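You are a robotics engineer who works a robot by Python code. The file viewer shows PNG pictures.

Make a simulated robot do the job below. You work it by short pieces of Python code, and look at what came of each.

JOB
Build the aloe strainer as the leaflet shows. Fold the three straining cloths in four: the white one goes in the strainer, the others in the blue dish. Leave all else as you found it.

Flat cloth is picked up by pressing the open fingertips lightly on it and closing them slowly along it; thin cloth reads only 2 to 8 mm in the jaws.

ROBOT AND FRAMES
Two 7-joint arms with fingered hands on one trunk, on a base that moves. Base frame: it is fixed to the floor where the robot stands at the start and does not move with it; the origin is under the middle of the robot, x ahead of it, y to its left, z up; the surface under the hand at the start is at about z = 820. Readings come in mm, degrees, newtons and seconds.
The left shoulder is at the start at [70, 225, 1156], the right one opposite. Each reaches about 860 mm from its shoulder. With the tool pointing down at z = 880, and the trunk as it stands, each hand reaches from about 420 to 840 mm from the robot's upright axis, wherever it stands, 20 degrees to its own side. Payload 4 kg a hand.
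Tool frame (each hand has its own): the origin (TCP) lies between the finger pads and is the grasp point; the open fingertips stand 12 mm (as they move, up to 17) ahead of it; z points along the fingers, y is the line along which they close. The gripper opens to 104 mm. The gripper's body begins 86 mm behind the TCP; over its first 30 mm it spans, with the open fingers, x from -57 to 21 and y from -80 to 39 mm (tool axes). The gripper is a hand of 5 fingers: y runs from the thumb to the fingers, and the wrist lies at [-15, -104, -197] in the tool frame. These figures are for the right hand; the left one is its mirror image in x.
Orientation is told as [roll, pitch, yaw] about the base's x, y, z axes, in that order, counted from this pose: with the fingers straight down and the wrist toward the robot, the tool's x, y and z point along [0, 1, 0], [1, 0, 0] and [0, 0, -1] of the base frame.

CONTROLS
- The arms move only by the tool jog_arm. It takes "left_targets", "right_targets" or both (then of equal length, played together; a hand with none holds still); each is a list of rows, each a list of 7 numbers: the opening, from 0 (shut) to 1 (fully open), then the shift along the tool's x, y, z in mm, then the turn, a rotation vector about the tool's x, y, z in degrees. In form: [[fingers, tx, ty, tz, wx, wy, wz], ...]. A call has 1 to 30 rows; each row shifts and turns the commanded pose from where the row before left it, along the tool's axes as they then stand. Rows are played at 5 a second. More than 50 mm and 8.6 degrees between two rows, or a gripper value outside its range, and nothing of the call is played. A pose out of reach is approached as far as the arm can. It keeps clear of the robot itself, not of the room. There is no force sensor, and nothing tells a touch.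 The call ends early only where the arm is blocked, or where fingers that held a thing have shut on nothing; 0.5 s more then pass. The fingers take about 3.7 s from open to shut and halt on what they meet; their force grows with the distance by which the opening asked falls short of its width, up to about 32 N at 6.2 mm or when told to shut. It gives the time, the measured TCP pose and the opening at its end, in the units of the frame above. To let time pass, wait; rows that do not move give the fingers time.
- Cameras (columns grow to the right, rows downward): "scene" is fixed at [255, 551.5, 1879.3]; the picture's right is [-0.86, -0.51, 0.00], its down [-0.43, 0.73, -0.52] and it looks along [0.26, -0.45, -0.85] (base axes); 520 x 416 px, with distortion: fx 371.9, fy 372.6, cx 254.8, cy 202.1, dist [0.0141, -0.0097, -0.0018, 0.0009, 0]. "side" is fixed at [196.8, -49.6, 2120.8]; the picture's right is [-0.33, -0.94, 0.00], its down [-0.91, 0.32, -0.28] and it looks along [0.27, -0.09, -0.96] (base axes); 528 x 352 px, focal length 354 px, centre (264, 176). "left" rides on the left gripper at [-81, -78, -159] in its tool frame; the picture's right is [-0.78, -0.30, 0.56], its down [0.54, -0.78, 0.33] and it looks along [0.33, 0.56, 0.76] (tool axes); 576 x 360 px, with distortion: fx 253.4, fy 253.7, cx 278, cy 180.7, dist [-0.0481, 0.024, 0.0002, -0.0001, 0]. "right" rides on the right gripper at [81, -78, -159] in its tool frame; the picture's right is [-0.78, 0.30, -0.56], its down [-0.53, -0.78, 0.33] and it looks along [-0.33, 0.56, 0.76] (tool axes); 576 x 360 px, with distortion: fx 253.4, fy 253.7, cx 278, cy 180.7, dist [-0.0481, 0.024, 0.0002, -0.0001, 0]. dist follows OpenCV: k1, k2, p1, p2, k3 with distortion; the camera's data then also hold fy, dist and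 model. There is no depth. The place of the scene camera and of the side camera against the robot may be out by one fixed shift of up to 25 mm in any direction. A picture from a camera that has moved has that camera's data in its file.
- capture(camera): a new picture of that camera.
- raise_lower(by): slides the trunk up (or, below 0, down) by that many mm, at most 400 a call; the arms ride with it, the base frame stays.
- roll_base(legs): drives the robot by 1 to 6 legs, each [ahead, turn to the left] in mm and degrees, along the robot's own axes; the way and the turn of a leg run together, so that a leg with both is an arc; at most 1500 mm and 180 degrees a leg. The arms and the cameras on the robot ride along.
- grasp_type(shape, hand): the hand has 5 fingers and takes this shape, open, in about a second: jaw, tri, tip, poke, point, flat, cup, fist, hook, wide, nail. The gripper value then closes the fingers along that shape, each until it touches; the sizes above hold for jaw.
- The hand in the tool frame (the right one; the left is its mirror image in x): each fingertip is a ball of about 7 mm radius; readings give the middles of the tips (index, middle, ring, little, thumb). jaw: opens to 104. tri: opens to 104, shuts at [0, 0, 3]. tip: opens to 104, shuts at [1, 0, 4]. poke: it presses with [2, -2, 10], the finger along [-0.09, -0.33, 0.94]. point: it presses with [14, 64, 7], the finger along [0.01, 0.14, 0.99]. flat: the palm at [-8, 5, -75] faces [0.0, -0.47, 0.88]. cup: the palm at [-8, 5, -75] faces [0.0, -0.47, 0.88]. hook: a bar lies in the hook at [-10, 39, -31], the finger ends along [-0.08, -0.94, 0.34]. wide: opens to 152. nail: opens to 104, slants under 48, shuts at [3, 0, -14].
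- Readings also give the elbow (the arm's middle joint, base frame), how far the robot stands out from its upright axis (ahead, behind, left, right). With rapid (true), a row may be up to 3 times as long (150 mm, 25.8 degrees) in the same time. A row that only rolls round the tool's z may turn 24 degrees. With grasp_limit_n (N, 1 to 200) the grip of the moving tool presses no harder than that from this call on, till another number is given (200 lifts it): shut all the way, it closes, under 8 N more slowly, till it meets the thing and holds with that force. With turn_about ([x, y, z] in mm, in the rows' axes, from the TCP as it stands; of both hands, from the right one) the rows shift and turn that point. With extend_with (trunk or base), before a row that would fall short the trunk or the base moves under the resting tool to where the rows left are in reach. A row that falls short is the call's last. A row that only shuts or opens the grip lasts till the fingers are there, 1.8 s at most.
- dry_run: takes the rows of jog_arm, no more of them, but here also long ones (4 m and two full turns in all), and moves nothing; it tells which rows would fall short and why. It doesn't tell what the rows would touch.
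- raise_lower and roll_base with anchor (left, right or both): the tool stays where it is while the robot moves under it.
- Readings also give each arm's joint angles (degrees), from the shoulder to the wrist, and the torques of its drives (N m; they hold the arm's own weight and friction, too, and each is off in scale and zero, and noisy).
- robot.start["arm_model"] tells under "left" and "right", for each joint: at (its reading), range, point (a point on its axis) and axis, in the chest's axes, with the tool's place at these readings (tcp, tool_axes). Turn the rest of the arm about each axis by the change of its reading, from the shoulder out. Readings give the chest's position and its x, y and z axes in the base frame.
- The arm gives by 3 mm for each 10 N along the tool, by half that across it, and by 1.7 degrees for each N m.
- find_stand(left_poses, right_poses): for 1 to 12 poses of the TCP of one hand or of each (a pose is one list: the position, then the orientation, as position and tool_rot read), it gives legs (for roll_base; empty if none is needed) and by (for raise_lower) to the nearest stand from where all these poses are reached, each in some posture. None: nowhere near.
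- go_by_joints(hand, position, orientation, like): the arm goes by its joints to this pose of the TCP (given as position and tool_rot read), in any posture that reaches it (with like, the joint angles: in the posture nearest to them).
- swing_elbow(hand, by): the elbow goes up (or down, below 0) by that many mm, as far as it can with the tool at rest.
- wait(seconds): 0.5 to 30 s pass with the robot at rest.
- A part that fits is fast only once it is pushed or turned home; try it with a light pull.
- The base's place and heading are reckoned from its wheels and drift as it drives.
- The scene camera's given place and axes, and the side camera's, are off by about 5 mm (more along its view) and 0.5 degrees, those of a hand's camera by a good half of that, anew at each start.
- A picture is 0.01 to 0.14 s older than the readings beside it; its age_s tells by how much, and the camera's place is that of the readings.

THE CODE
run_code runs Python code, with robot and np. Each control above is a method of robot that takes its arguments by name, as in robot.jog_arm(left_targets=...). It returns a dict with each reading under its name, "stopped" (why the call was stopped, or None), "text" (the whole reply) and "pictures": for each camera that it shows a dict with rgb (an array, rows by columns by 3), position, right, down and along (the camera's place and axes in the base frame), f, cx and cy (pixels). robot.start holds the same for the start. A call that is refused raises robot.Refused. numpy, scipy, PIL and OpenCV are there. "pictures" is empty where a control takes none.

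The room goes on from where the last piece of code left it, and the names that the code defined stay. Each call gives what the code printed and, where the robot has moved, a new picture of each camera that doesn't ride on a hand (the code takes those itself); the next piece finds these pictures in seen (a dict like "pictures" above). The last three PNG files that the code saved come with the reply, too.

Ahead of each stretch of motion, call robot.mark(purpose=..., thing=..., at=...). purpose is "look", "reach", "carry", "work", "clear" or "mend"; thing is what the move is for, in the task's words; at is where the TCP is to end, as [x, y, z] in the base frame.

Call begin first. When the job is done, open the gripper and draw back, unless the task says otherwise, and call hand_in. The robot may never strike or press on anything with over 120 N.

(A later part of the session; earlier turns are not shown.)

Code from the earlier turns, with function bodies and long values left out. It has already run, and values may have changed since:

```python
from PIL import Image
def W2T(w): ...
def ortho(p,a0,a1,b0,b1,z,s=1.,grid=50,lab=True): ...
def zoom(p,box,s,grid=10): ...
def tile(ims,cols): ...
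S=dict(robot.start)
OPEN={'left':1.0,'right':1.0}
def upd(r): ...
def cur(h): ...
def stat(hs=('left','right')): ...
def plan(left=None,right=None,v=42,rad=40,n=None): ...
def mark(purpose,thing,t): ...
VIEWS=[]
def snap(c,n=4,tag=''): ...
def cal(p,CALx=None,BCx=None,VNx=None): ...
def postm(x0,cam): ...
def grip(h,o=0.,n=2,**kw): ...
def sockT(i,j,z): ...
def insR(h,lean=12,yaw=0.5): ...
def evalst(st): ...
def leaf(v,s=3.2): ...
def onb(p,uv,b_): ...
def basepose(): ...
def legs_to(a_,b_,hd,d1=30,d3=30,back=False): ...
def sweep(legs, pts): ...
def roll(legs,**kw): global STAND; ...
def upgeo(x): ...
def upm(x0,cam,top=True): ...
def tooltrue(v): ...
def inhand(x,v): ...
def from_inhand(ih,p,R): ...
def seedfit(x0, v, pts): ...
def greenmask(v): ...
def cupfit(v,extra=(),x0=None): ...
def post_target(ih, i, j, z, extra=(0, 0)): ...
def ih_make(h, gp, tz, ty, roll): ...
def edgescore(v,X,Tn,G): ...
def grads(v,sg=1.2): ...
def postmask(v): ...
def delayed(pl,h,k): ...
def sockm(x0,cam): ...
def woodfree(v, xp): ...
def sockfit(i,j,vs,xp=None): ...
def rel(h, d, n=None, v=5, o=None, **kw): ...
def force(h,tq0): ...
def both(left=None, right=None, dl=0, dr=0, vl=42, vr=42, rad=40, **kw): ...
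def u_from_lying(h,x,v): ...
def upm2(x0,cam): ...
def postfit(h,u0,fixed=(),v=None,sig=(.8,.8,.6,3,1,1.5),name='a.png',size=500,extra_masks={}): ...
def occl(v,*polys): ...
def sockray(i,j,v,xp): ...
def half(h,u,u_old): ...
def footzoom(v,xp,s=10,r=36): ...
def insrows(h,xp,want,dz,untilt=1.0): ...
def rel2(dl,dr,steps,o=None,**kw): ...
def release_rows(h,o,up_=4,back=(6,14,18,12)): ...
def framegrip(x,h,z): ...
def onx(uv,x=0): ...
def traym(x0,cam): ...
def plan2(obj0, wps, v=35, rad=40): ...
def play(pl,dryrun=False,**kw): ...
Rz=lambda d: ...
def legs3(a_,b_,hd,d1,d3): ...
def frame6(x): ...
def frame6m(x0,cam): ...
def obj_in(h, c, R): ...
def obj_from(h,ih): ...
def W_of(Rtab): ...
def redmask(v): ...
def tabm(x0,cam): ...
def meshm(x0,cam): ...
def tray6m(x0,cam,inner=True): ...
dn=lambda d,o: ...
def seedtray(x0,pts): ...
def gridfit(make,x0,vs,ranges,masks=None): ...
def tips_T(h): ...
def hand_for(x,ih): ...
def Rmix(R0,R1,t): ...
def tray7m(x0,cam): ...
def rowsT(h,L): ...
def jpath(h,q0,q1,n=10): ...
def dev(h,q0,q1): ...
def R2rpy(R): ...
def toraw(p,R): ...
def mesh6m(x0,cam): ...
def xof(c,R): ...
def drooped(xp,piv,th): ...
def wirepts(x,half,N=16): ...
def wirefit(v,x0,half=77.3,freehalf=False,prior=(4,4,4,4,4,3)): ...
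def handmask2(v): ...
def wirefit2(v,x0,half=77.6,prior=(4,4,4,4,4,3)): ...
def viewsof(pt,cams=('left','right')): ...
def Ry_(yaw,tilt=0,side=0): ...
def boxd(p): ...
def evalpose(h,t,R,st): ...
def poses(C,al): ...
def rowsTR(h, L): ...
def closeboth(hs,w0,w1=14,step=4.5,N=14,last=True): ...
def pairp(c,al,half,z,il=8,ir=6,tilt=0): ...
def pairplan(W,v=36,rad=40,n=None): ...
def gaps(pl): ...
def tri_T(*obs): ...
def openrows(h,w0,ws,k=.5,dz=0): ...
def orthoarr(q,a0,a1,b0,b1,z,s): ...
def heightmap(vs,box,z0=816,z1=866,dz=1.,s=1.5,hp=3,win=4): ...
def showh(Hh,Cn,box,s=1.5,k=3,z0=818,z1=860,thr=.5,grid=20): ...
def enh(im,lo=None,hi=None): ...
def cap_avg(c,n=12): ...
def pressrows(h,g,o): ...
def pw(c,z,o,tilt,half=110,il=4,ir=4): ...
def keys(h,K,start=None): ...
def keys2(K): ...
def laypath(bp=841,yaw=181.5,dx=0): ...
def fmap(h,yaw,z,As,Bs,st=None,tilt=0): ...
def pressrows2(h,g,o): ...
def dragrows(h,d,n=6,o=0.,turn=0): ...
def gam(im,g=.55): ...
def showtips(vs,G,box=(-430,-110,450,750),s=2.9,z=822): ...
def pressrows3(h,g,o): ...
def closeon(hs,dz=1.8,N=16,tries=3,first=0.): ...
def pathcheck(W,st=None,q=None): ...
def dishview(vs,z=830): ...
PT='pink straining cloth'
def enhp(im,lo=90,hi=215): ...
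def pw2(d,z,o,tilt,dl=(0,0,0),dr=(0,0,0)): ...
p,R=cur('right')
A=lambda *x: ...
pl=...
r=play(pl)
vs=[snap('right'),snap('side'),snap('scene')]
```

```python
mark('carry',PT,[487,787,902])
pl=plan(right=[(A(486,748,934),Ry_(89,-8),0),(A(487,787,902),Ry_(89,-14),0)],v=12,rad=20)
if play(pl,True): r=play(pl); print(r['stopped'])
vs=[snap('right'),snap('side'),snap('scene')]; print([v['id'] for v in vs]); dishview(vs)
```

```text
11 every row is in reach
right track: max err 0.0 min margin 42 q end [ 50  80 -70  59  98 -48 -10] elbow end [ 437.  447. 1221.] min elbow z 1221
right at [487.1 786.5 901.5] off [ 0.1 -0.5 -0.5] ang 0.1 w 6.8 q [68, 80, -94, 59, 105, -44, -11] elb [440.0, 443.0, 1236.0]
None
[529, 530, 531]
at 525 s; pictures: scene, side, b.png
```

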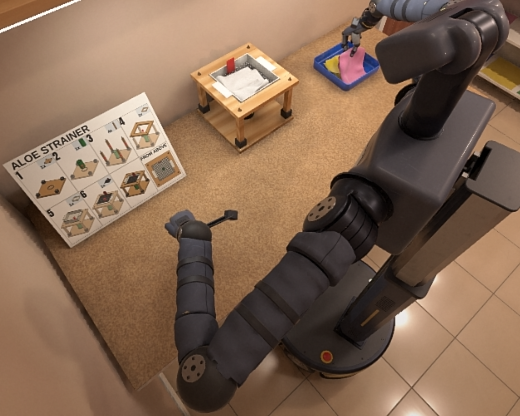

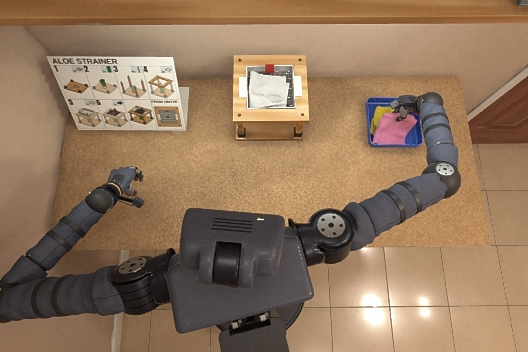

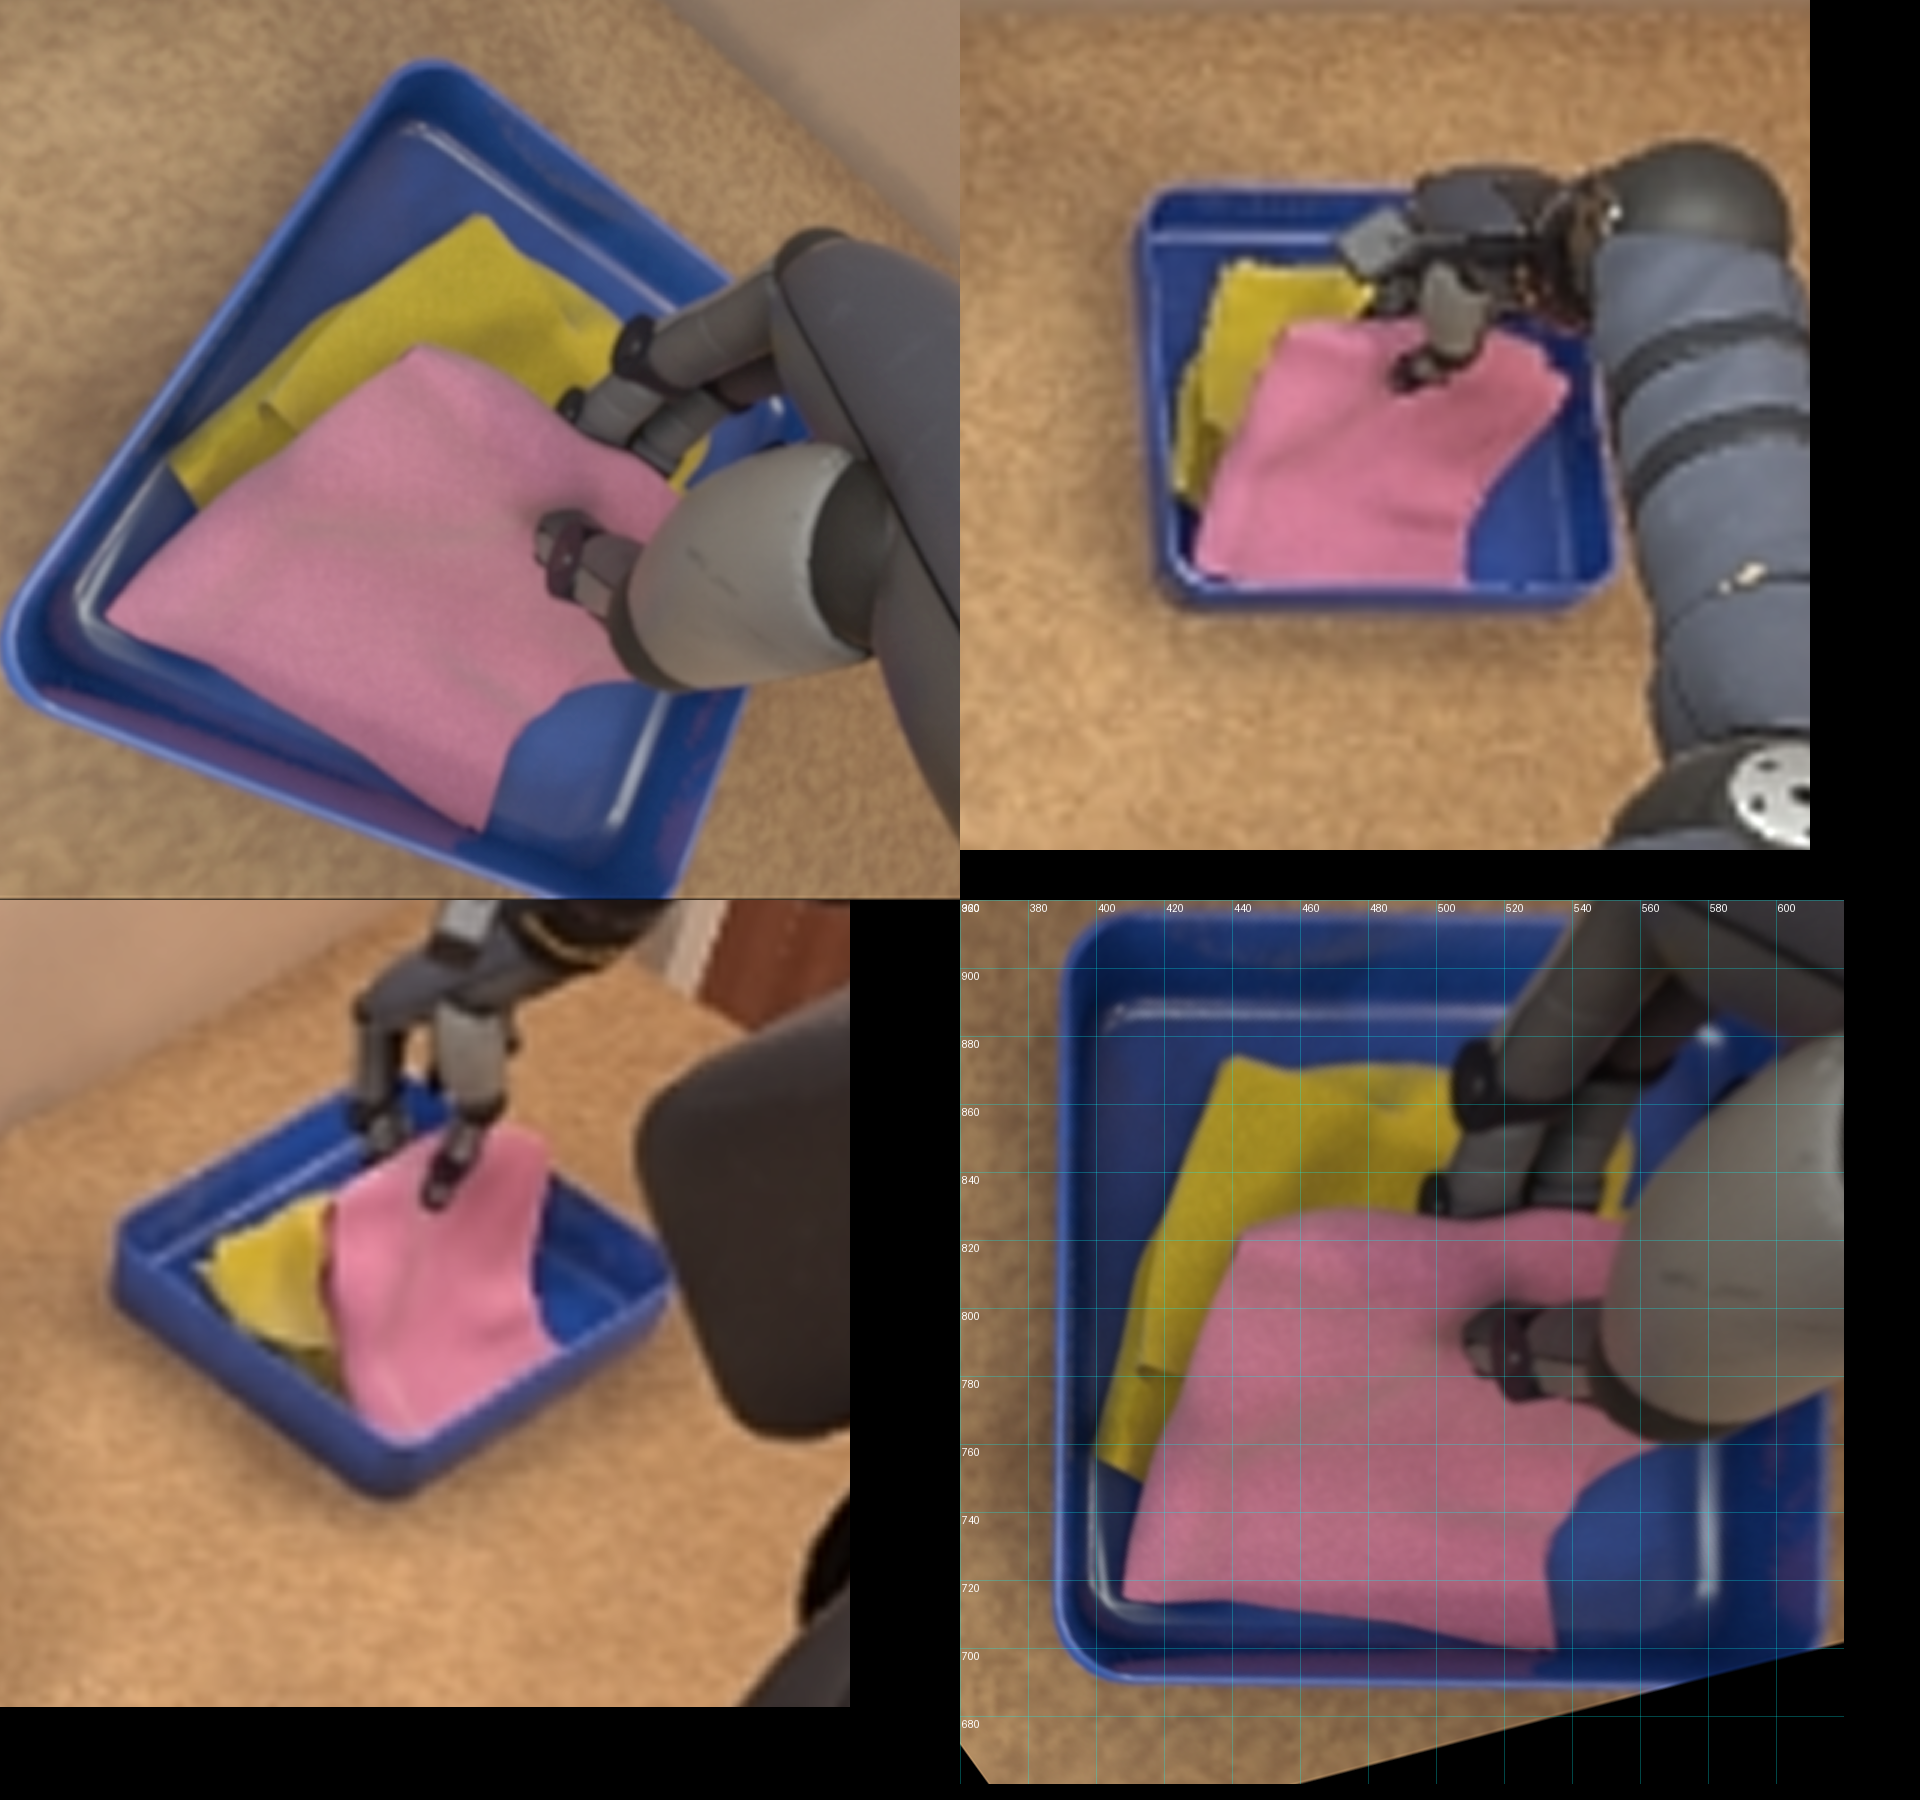

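```python
mark('carry',PT,[487,832,863])
pl=plan(right=[(A(487,814,880),Ry_(89,-16),0),(A(487,832,863),Ry_(89,-17),0)],v=9,rad=10)
tq0=np.array(S['right_joint torques'])
if play(pl,True): r=play(pl); print(r['stopped'])
vs=[snap('right'),snap('side'),snap('scene')]; print([v['id'] for v in vs]); dishview(vs,836)
```

```text
9 every row is in reach
right track: max err 0.0 min margin 28 q end [ 55  61 -63  30  94 -55 -23] elbow end [ 377.  519. 1171.] min elbow z 1171
right at [487.  831.9 862.8] off [ 0.  -0.1 -0.2] ang 0.3 w 6.8 q [64, 62, -89, 29, 114, -51, -26] elb [380.0, 518.0, 1190.0]
None
[532, 533, 534]
at 528 s; pictures: scene, side, b.png
```

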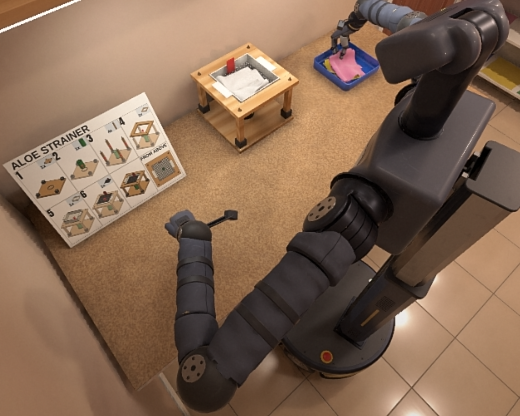

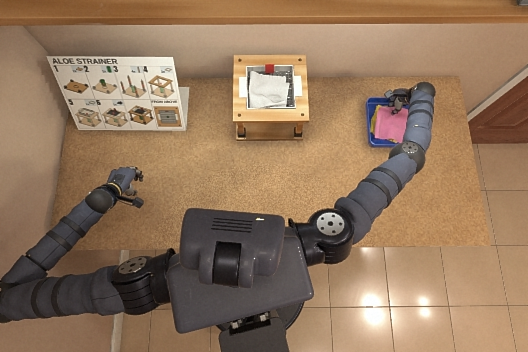

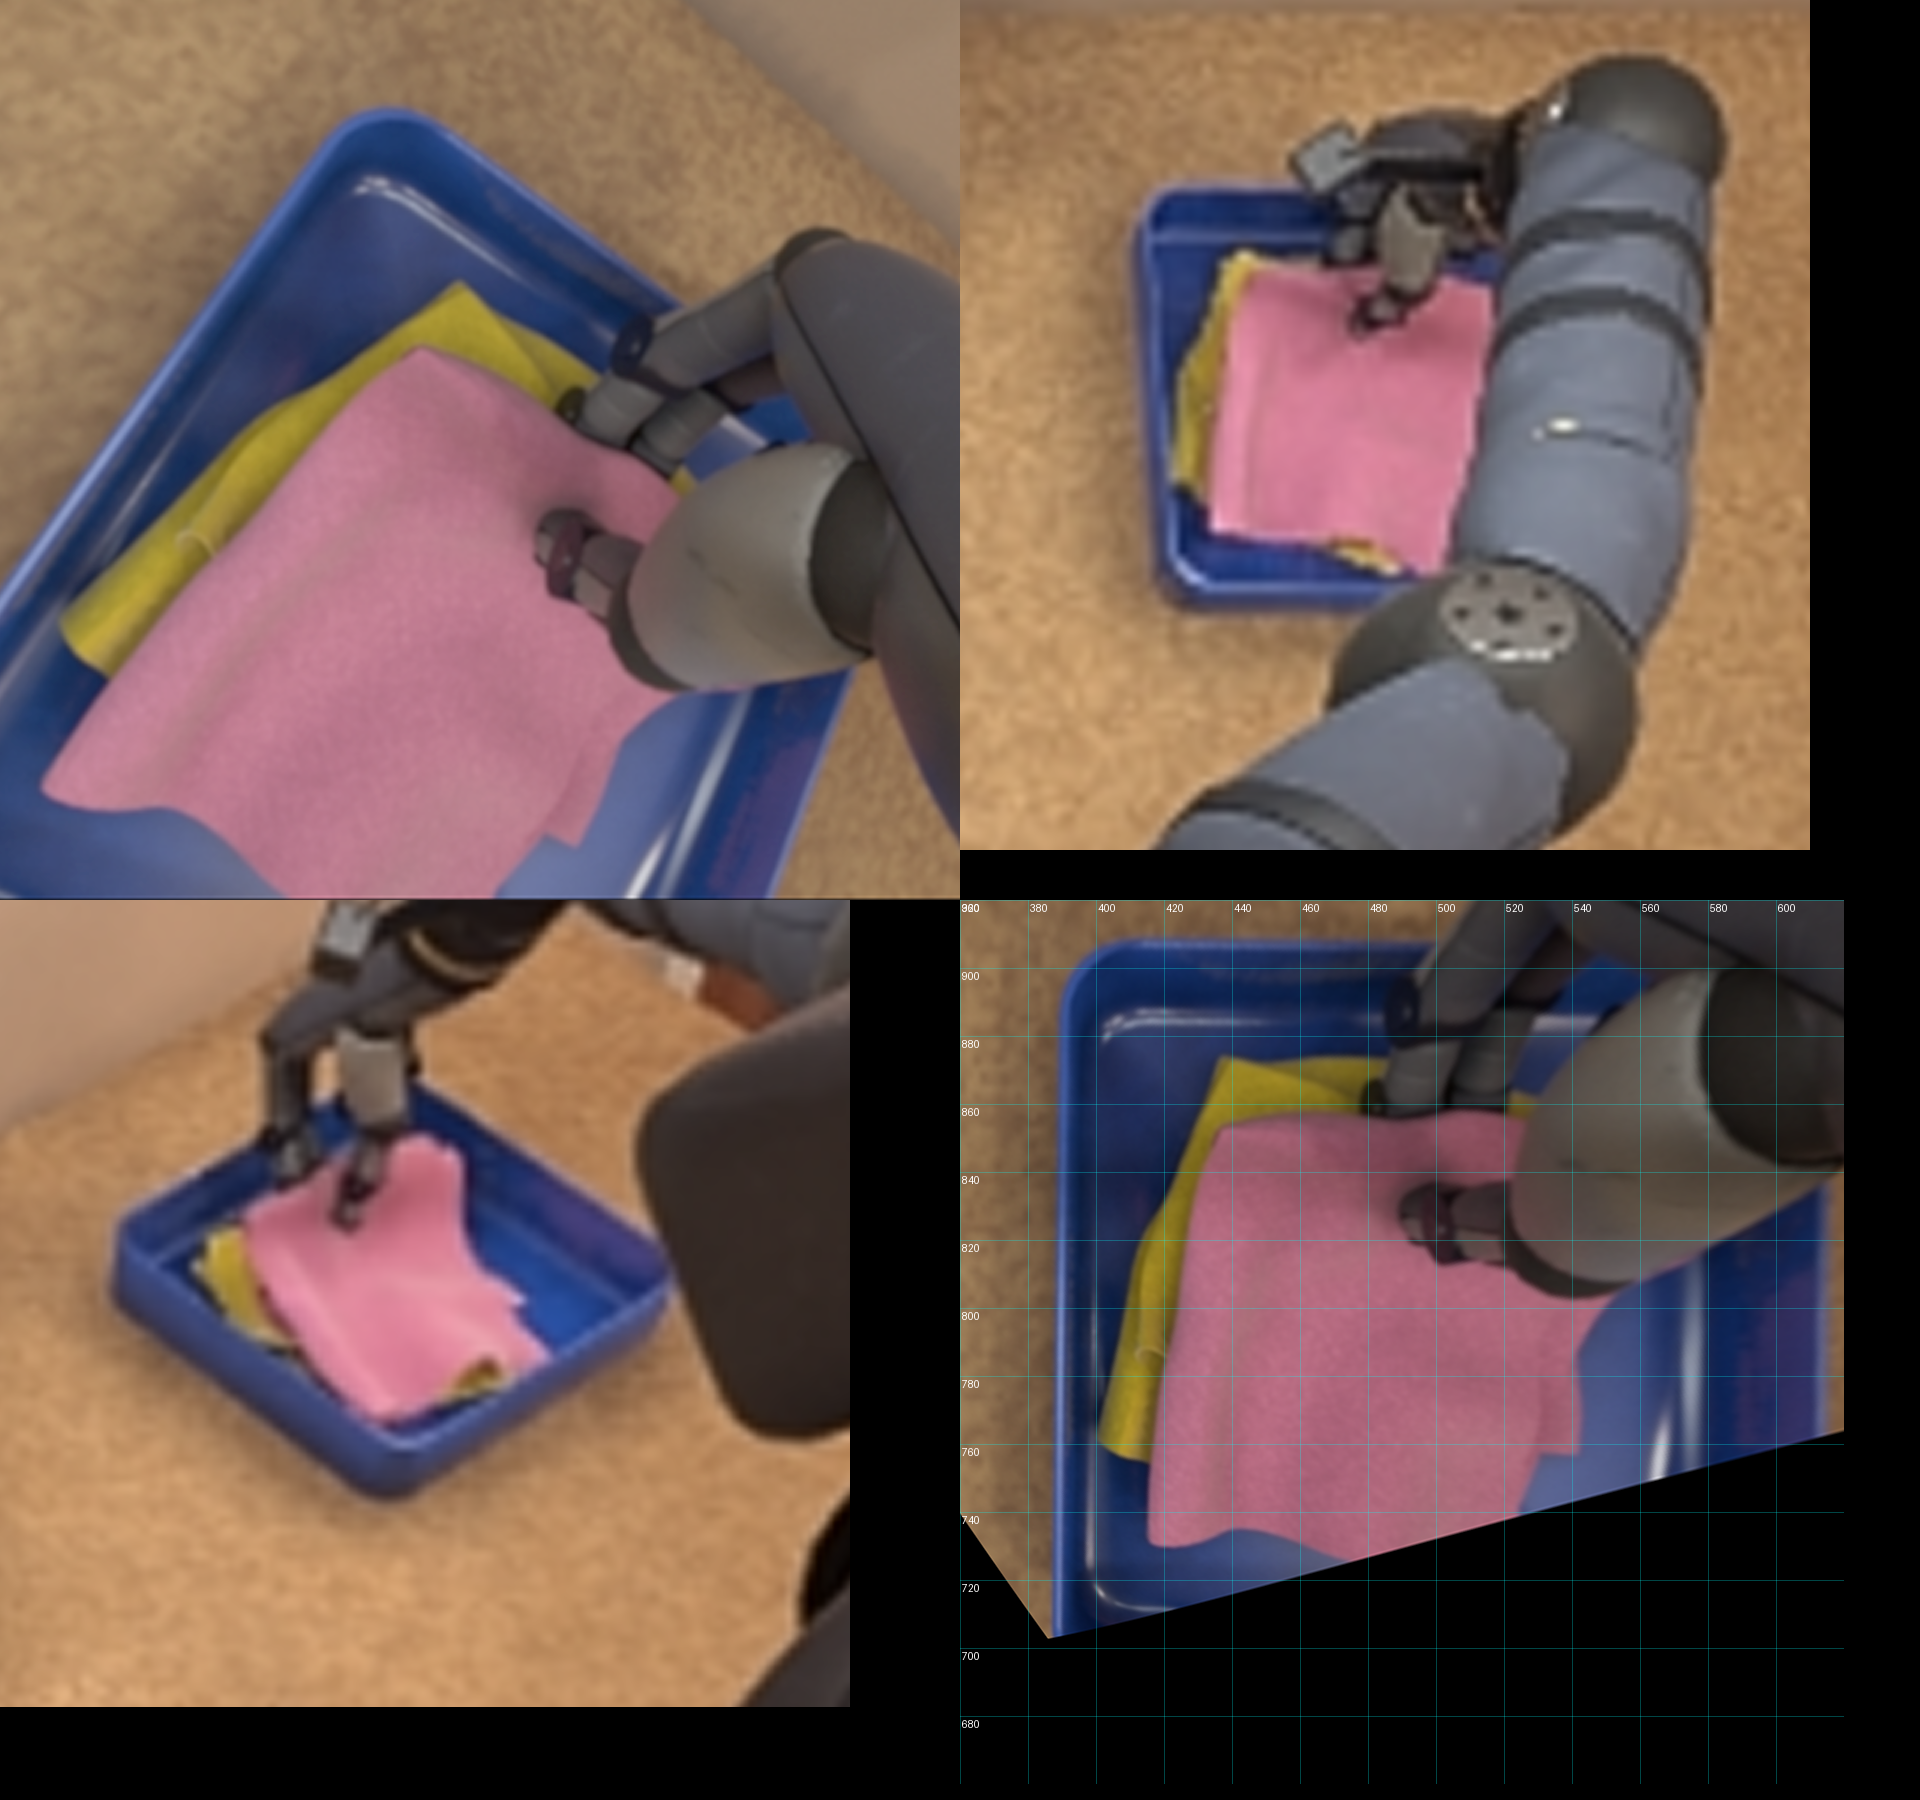

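```python
p,R=cur('right'); yT=W2T(R[:,1]); print(yT)
mark('clear',PT,p-11.5*yT+[0,19,17])
L=[(16/104,-4.5*yT),(23/104,-3.5*yT),(30/104,-3.5*yT),(30/104,[0,6,2]),(30/104,[0,7,6]),(30/104,[0,6,9])]
rows=rowsT('right',L)
d=robot.dry_run(right_targets=rows); print(d['text'].split('\n')[0])
if 'every row is in reach' in d['text']:
    r=upd(robot.jog_arm(right_targets=rows)); OPEN['right']=30/104; print(r['stopped']); stat(['right'])
vs=[snap('right'),snap('side'),snap('scene')]; print([v['id'] for v in vs]); dishview(vs,840)
```

```text
[ 0.   1.  -0.3]
every row is in reach
None
right T [486.9 840.2 884.2] xyz [[-1.0, 0.019, 0.005], [0.017, 0.956, -0.294], [-0.01, -0.294, -0.956]] w 30.6 q [67, 62, -89, 28, 111, -53, -25] elb [379.0, 522.0, 1198.0]
t 529.8 chest [190.2, -2.5, 1264.5] base [190.3, -2.5, -5.8]
[535, 536, 537]
at 530 s; pictures: scene, side, b.png
```

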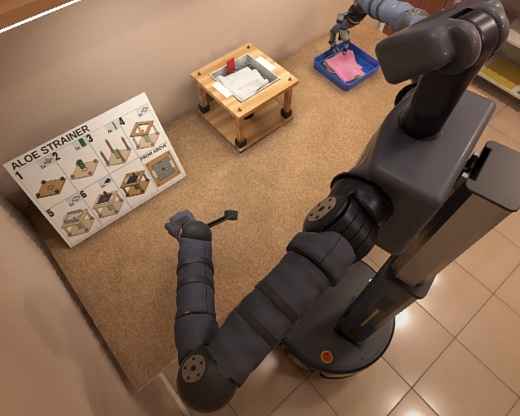

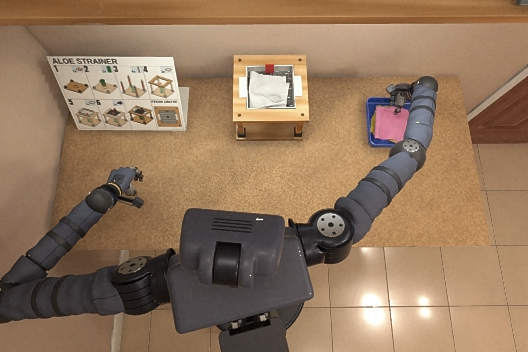

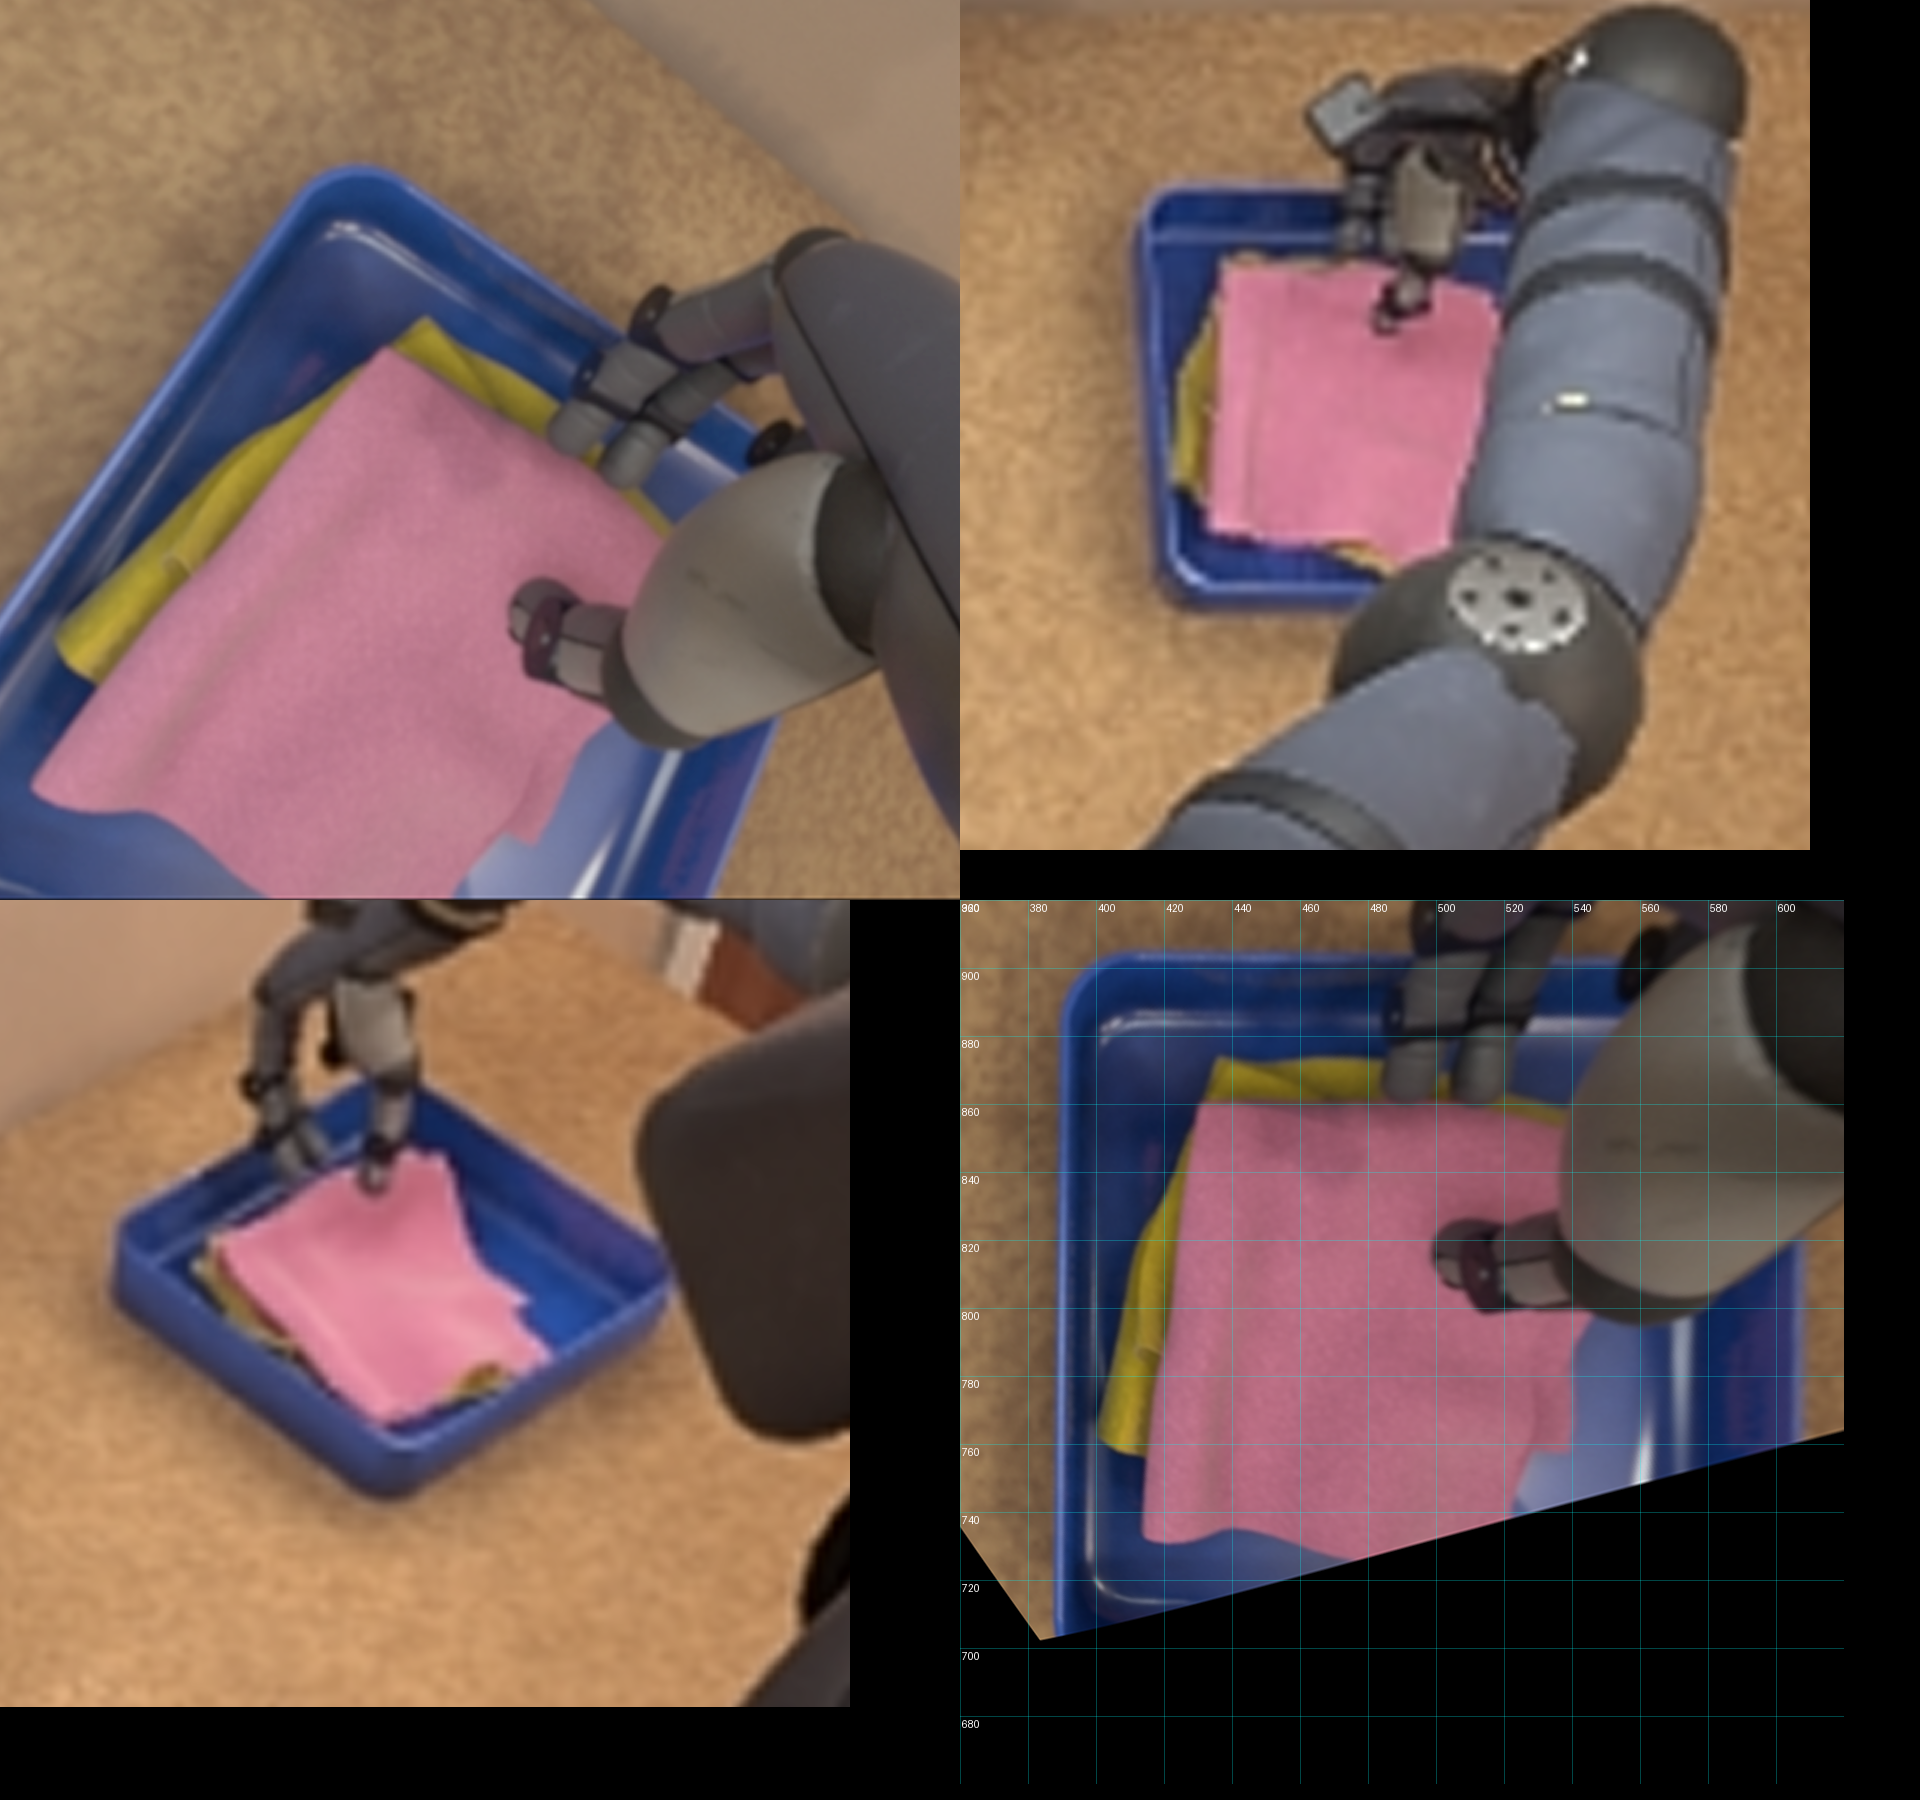

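```python
mark('clear',PT,[500,750,950])
pl=plan(right=[(A(488,832,912),Ry_(89,-15),.4),(A(500,750,950),Ry_(89,-6),.8)],v=20,rad=20)
if play(pl,True): r=play(pl); print(r['stopped'])
vs=[snap('right'),snap('side'),snap('scene')]; print([v['id'] for v in vs]); dishview(vs,840)
```

```text
9 every row is in reach
right track: max err 0.0 min margin 31 q end [ 47  95 -72  76 105 -36  -9] elbow end [ 461.  384. 1276.] min elbow z 1201
right at [500.1 749.1 949.5] off [ 0.1 -0.9 -0.5] ang 0.1 w 85.0 q [74, 95, -96, 76, 101, -38, -7] elb [466.0, 369.0, 1264.0]
None
[538, 539, 540]
at 532 s; pictures: scene, side, b.png
```

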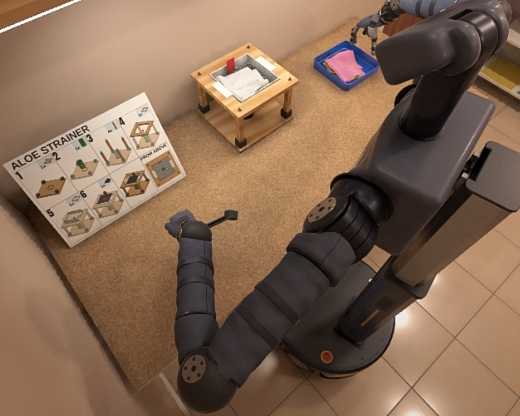

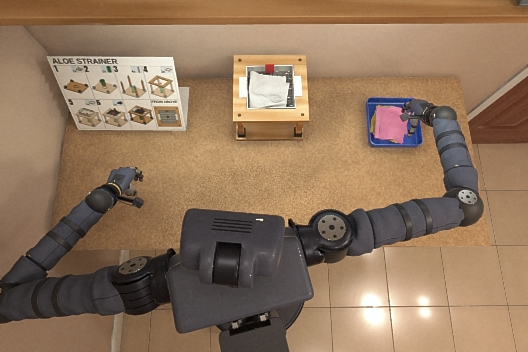

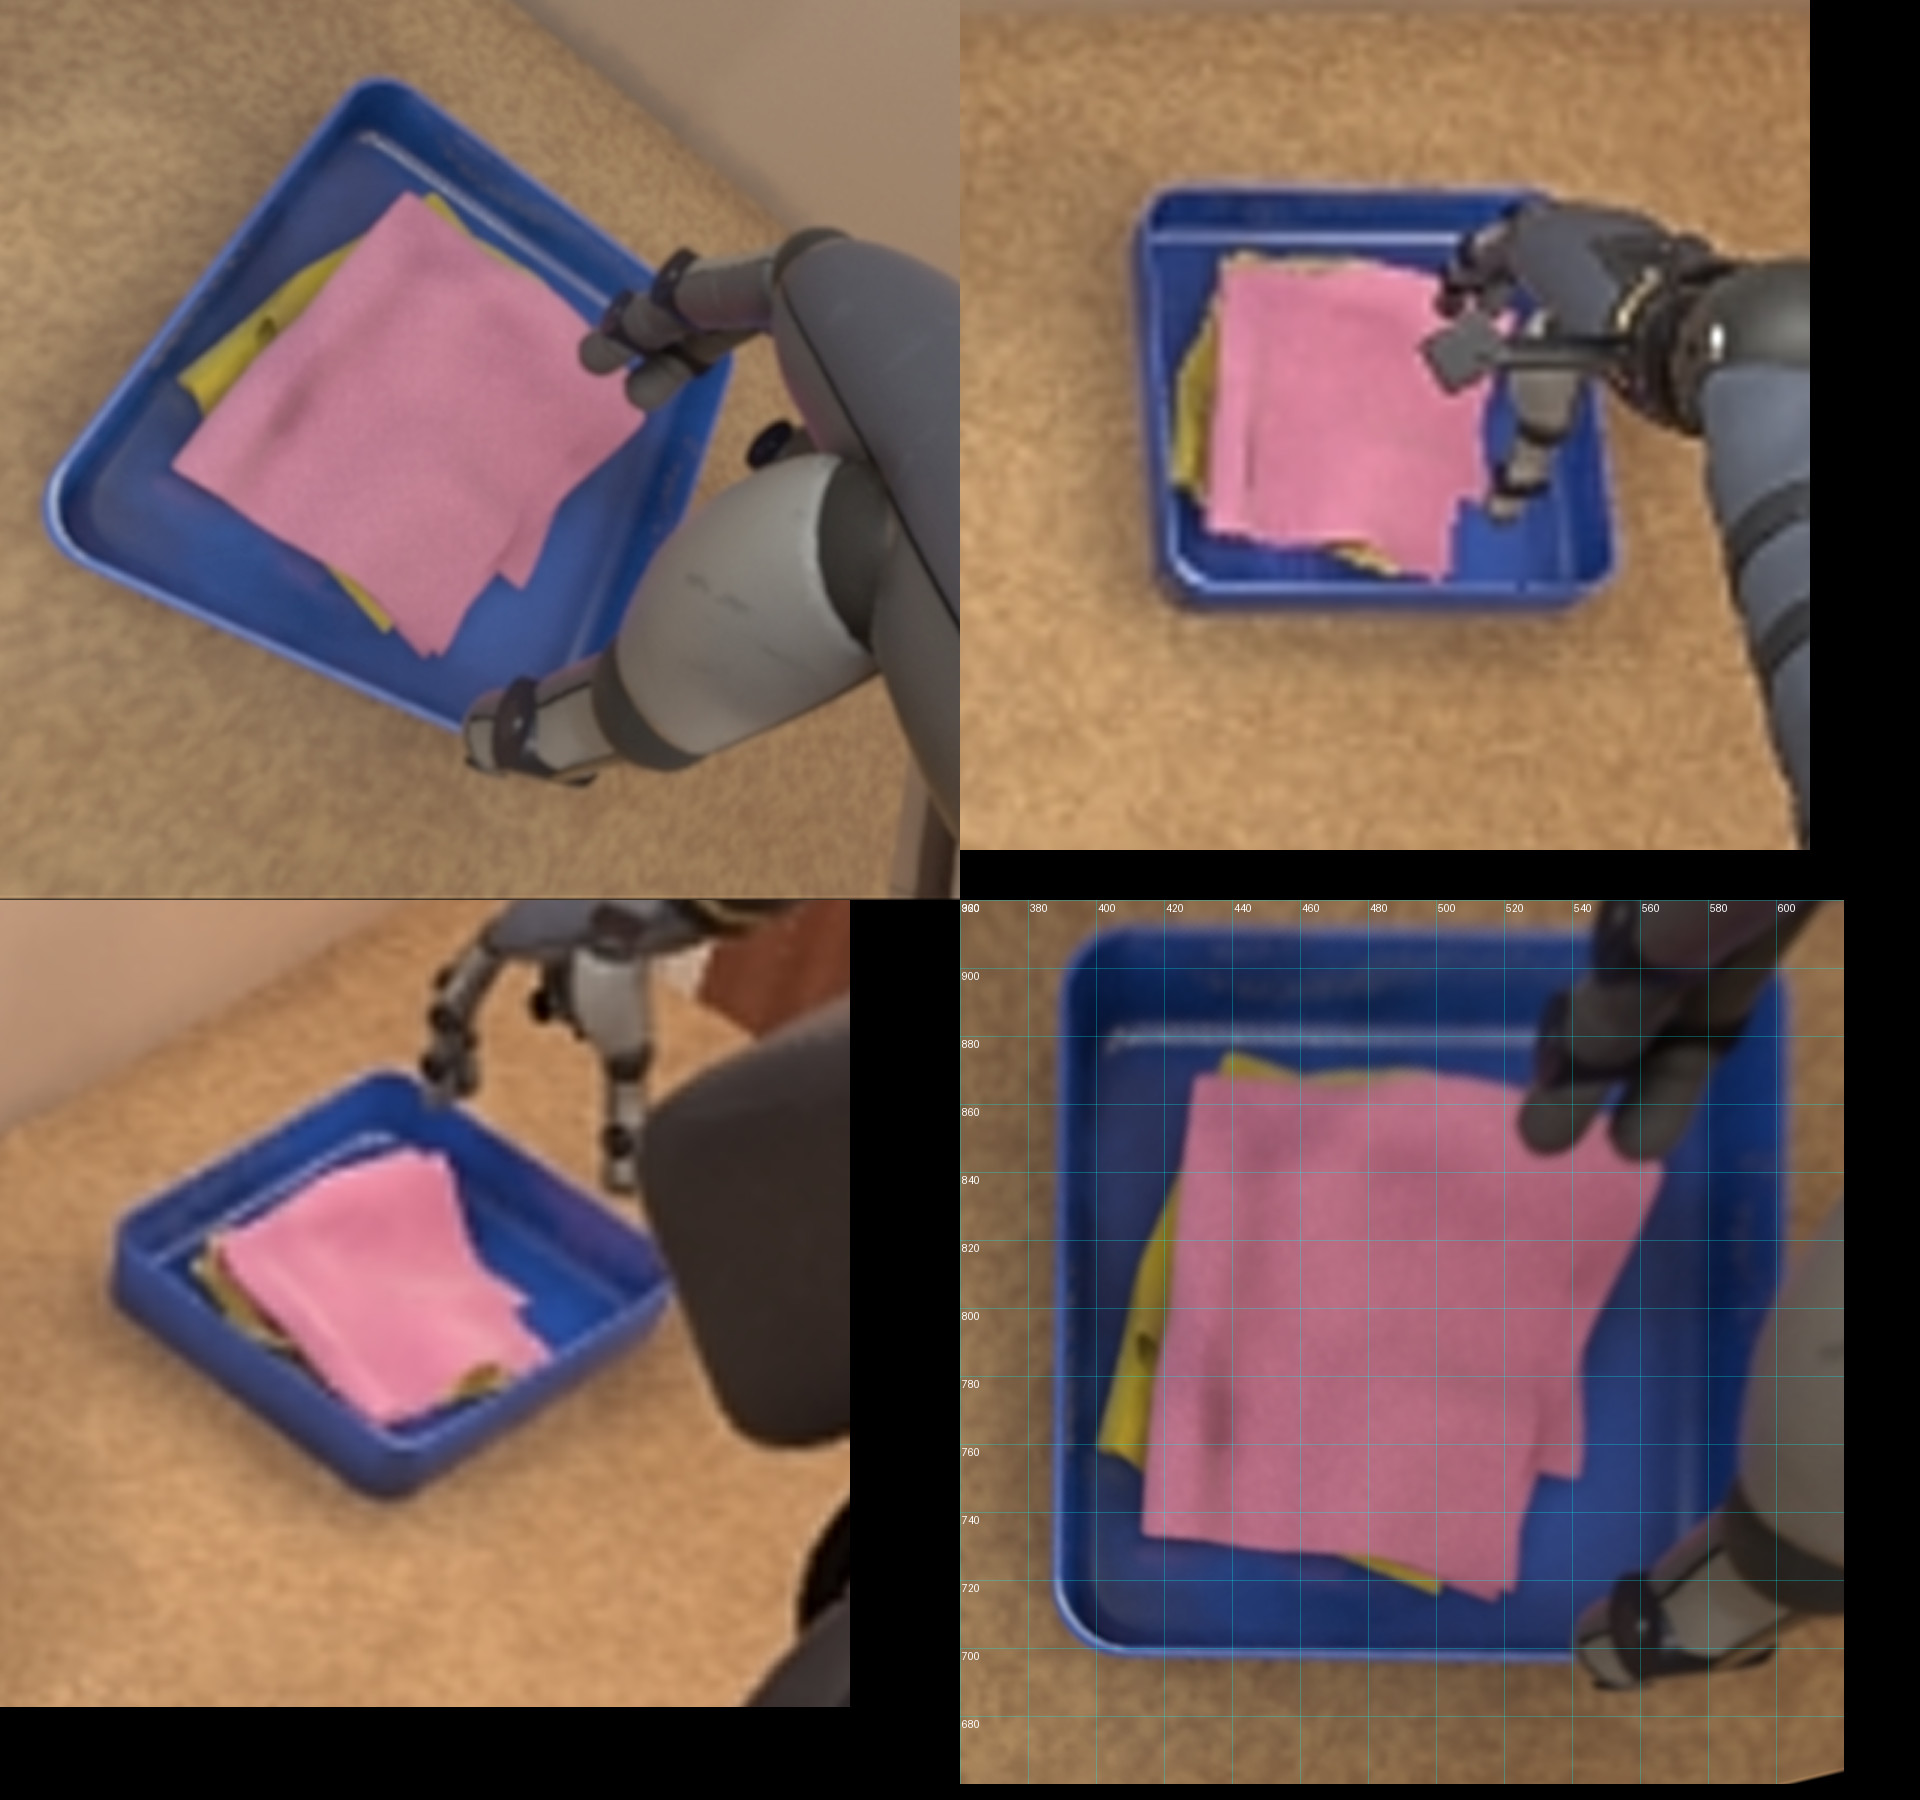

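```python
v=snap('right',12); print(v['id'])
tile([gam(zoom(v,(170,190,310,300),7,10),.8),gam(zoom(VIEWS[535],(190,250,330,360),7,10),.8),gam(zoom(VIEWS[532],(200,250,340,360),7,10),.8),gam(zoom(VIEWS[529],(180,250,320,360),7,10),.8)],2).save('a.png')
im=ortho(cal(v),470,590,690,880,832,7,10); enh(im).save('b.png') if True else None
```

```text
541
at 532 s; pictures: a.png, b.png
```

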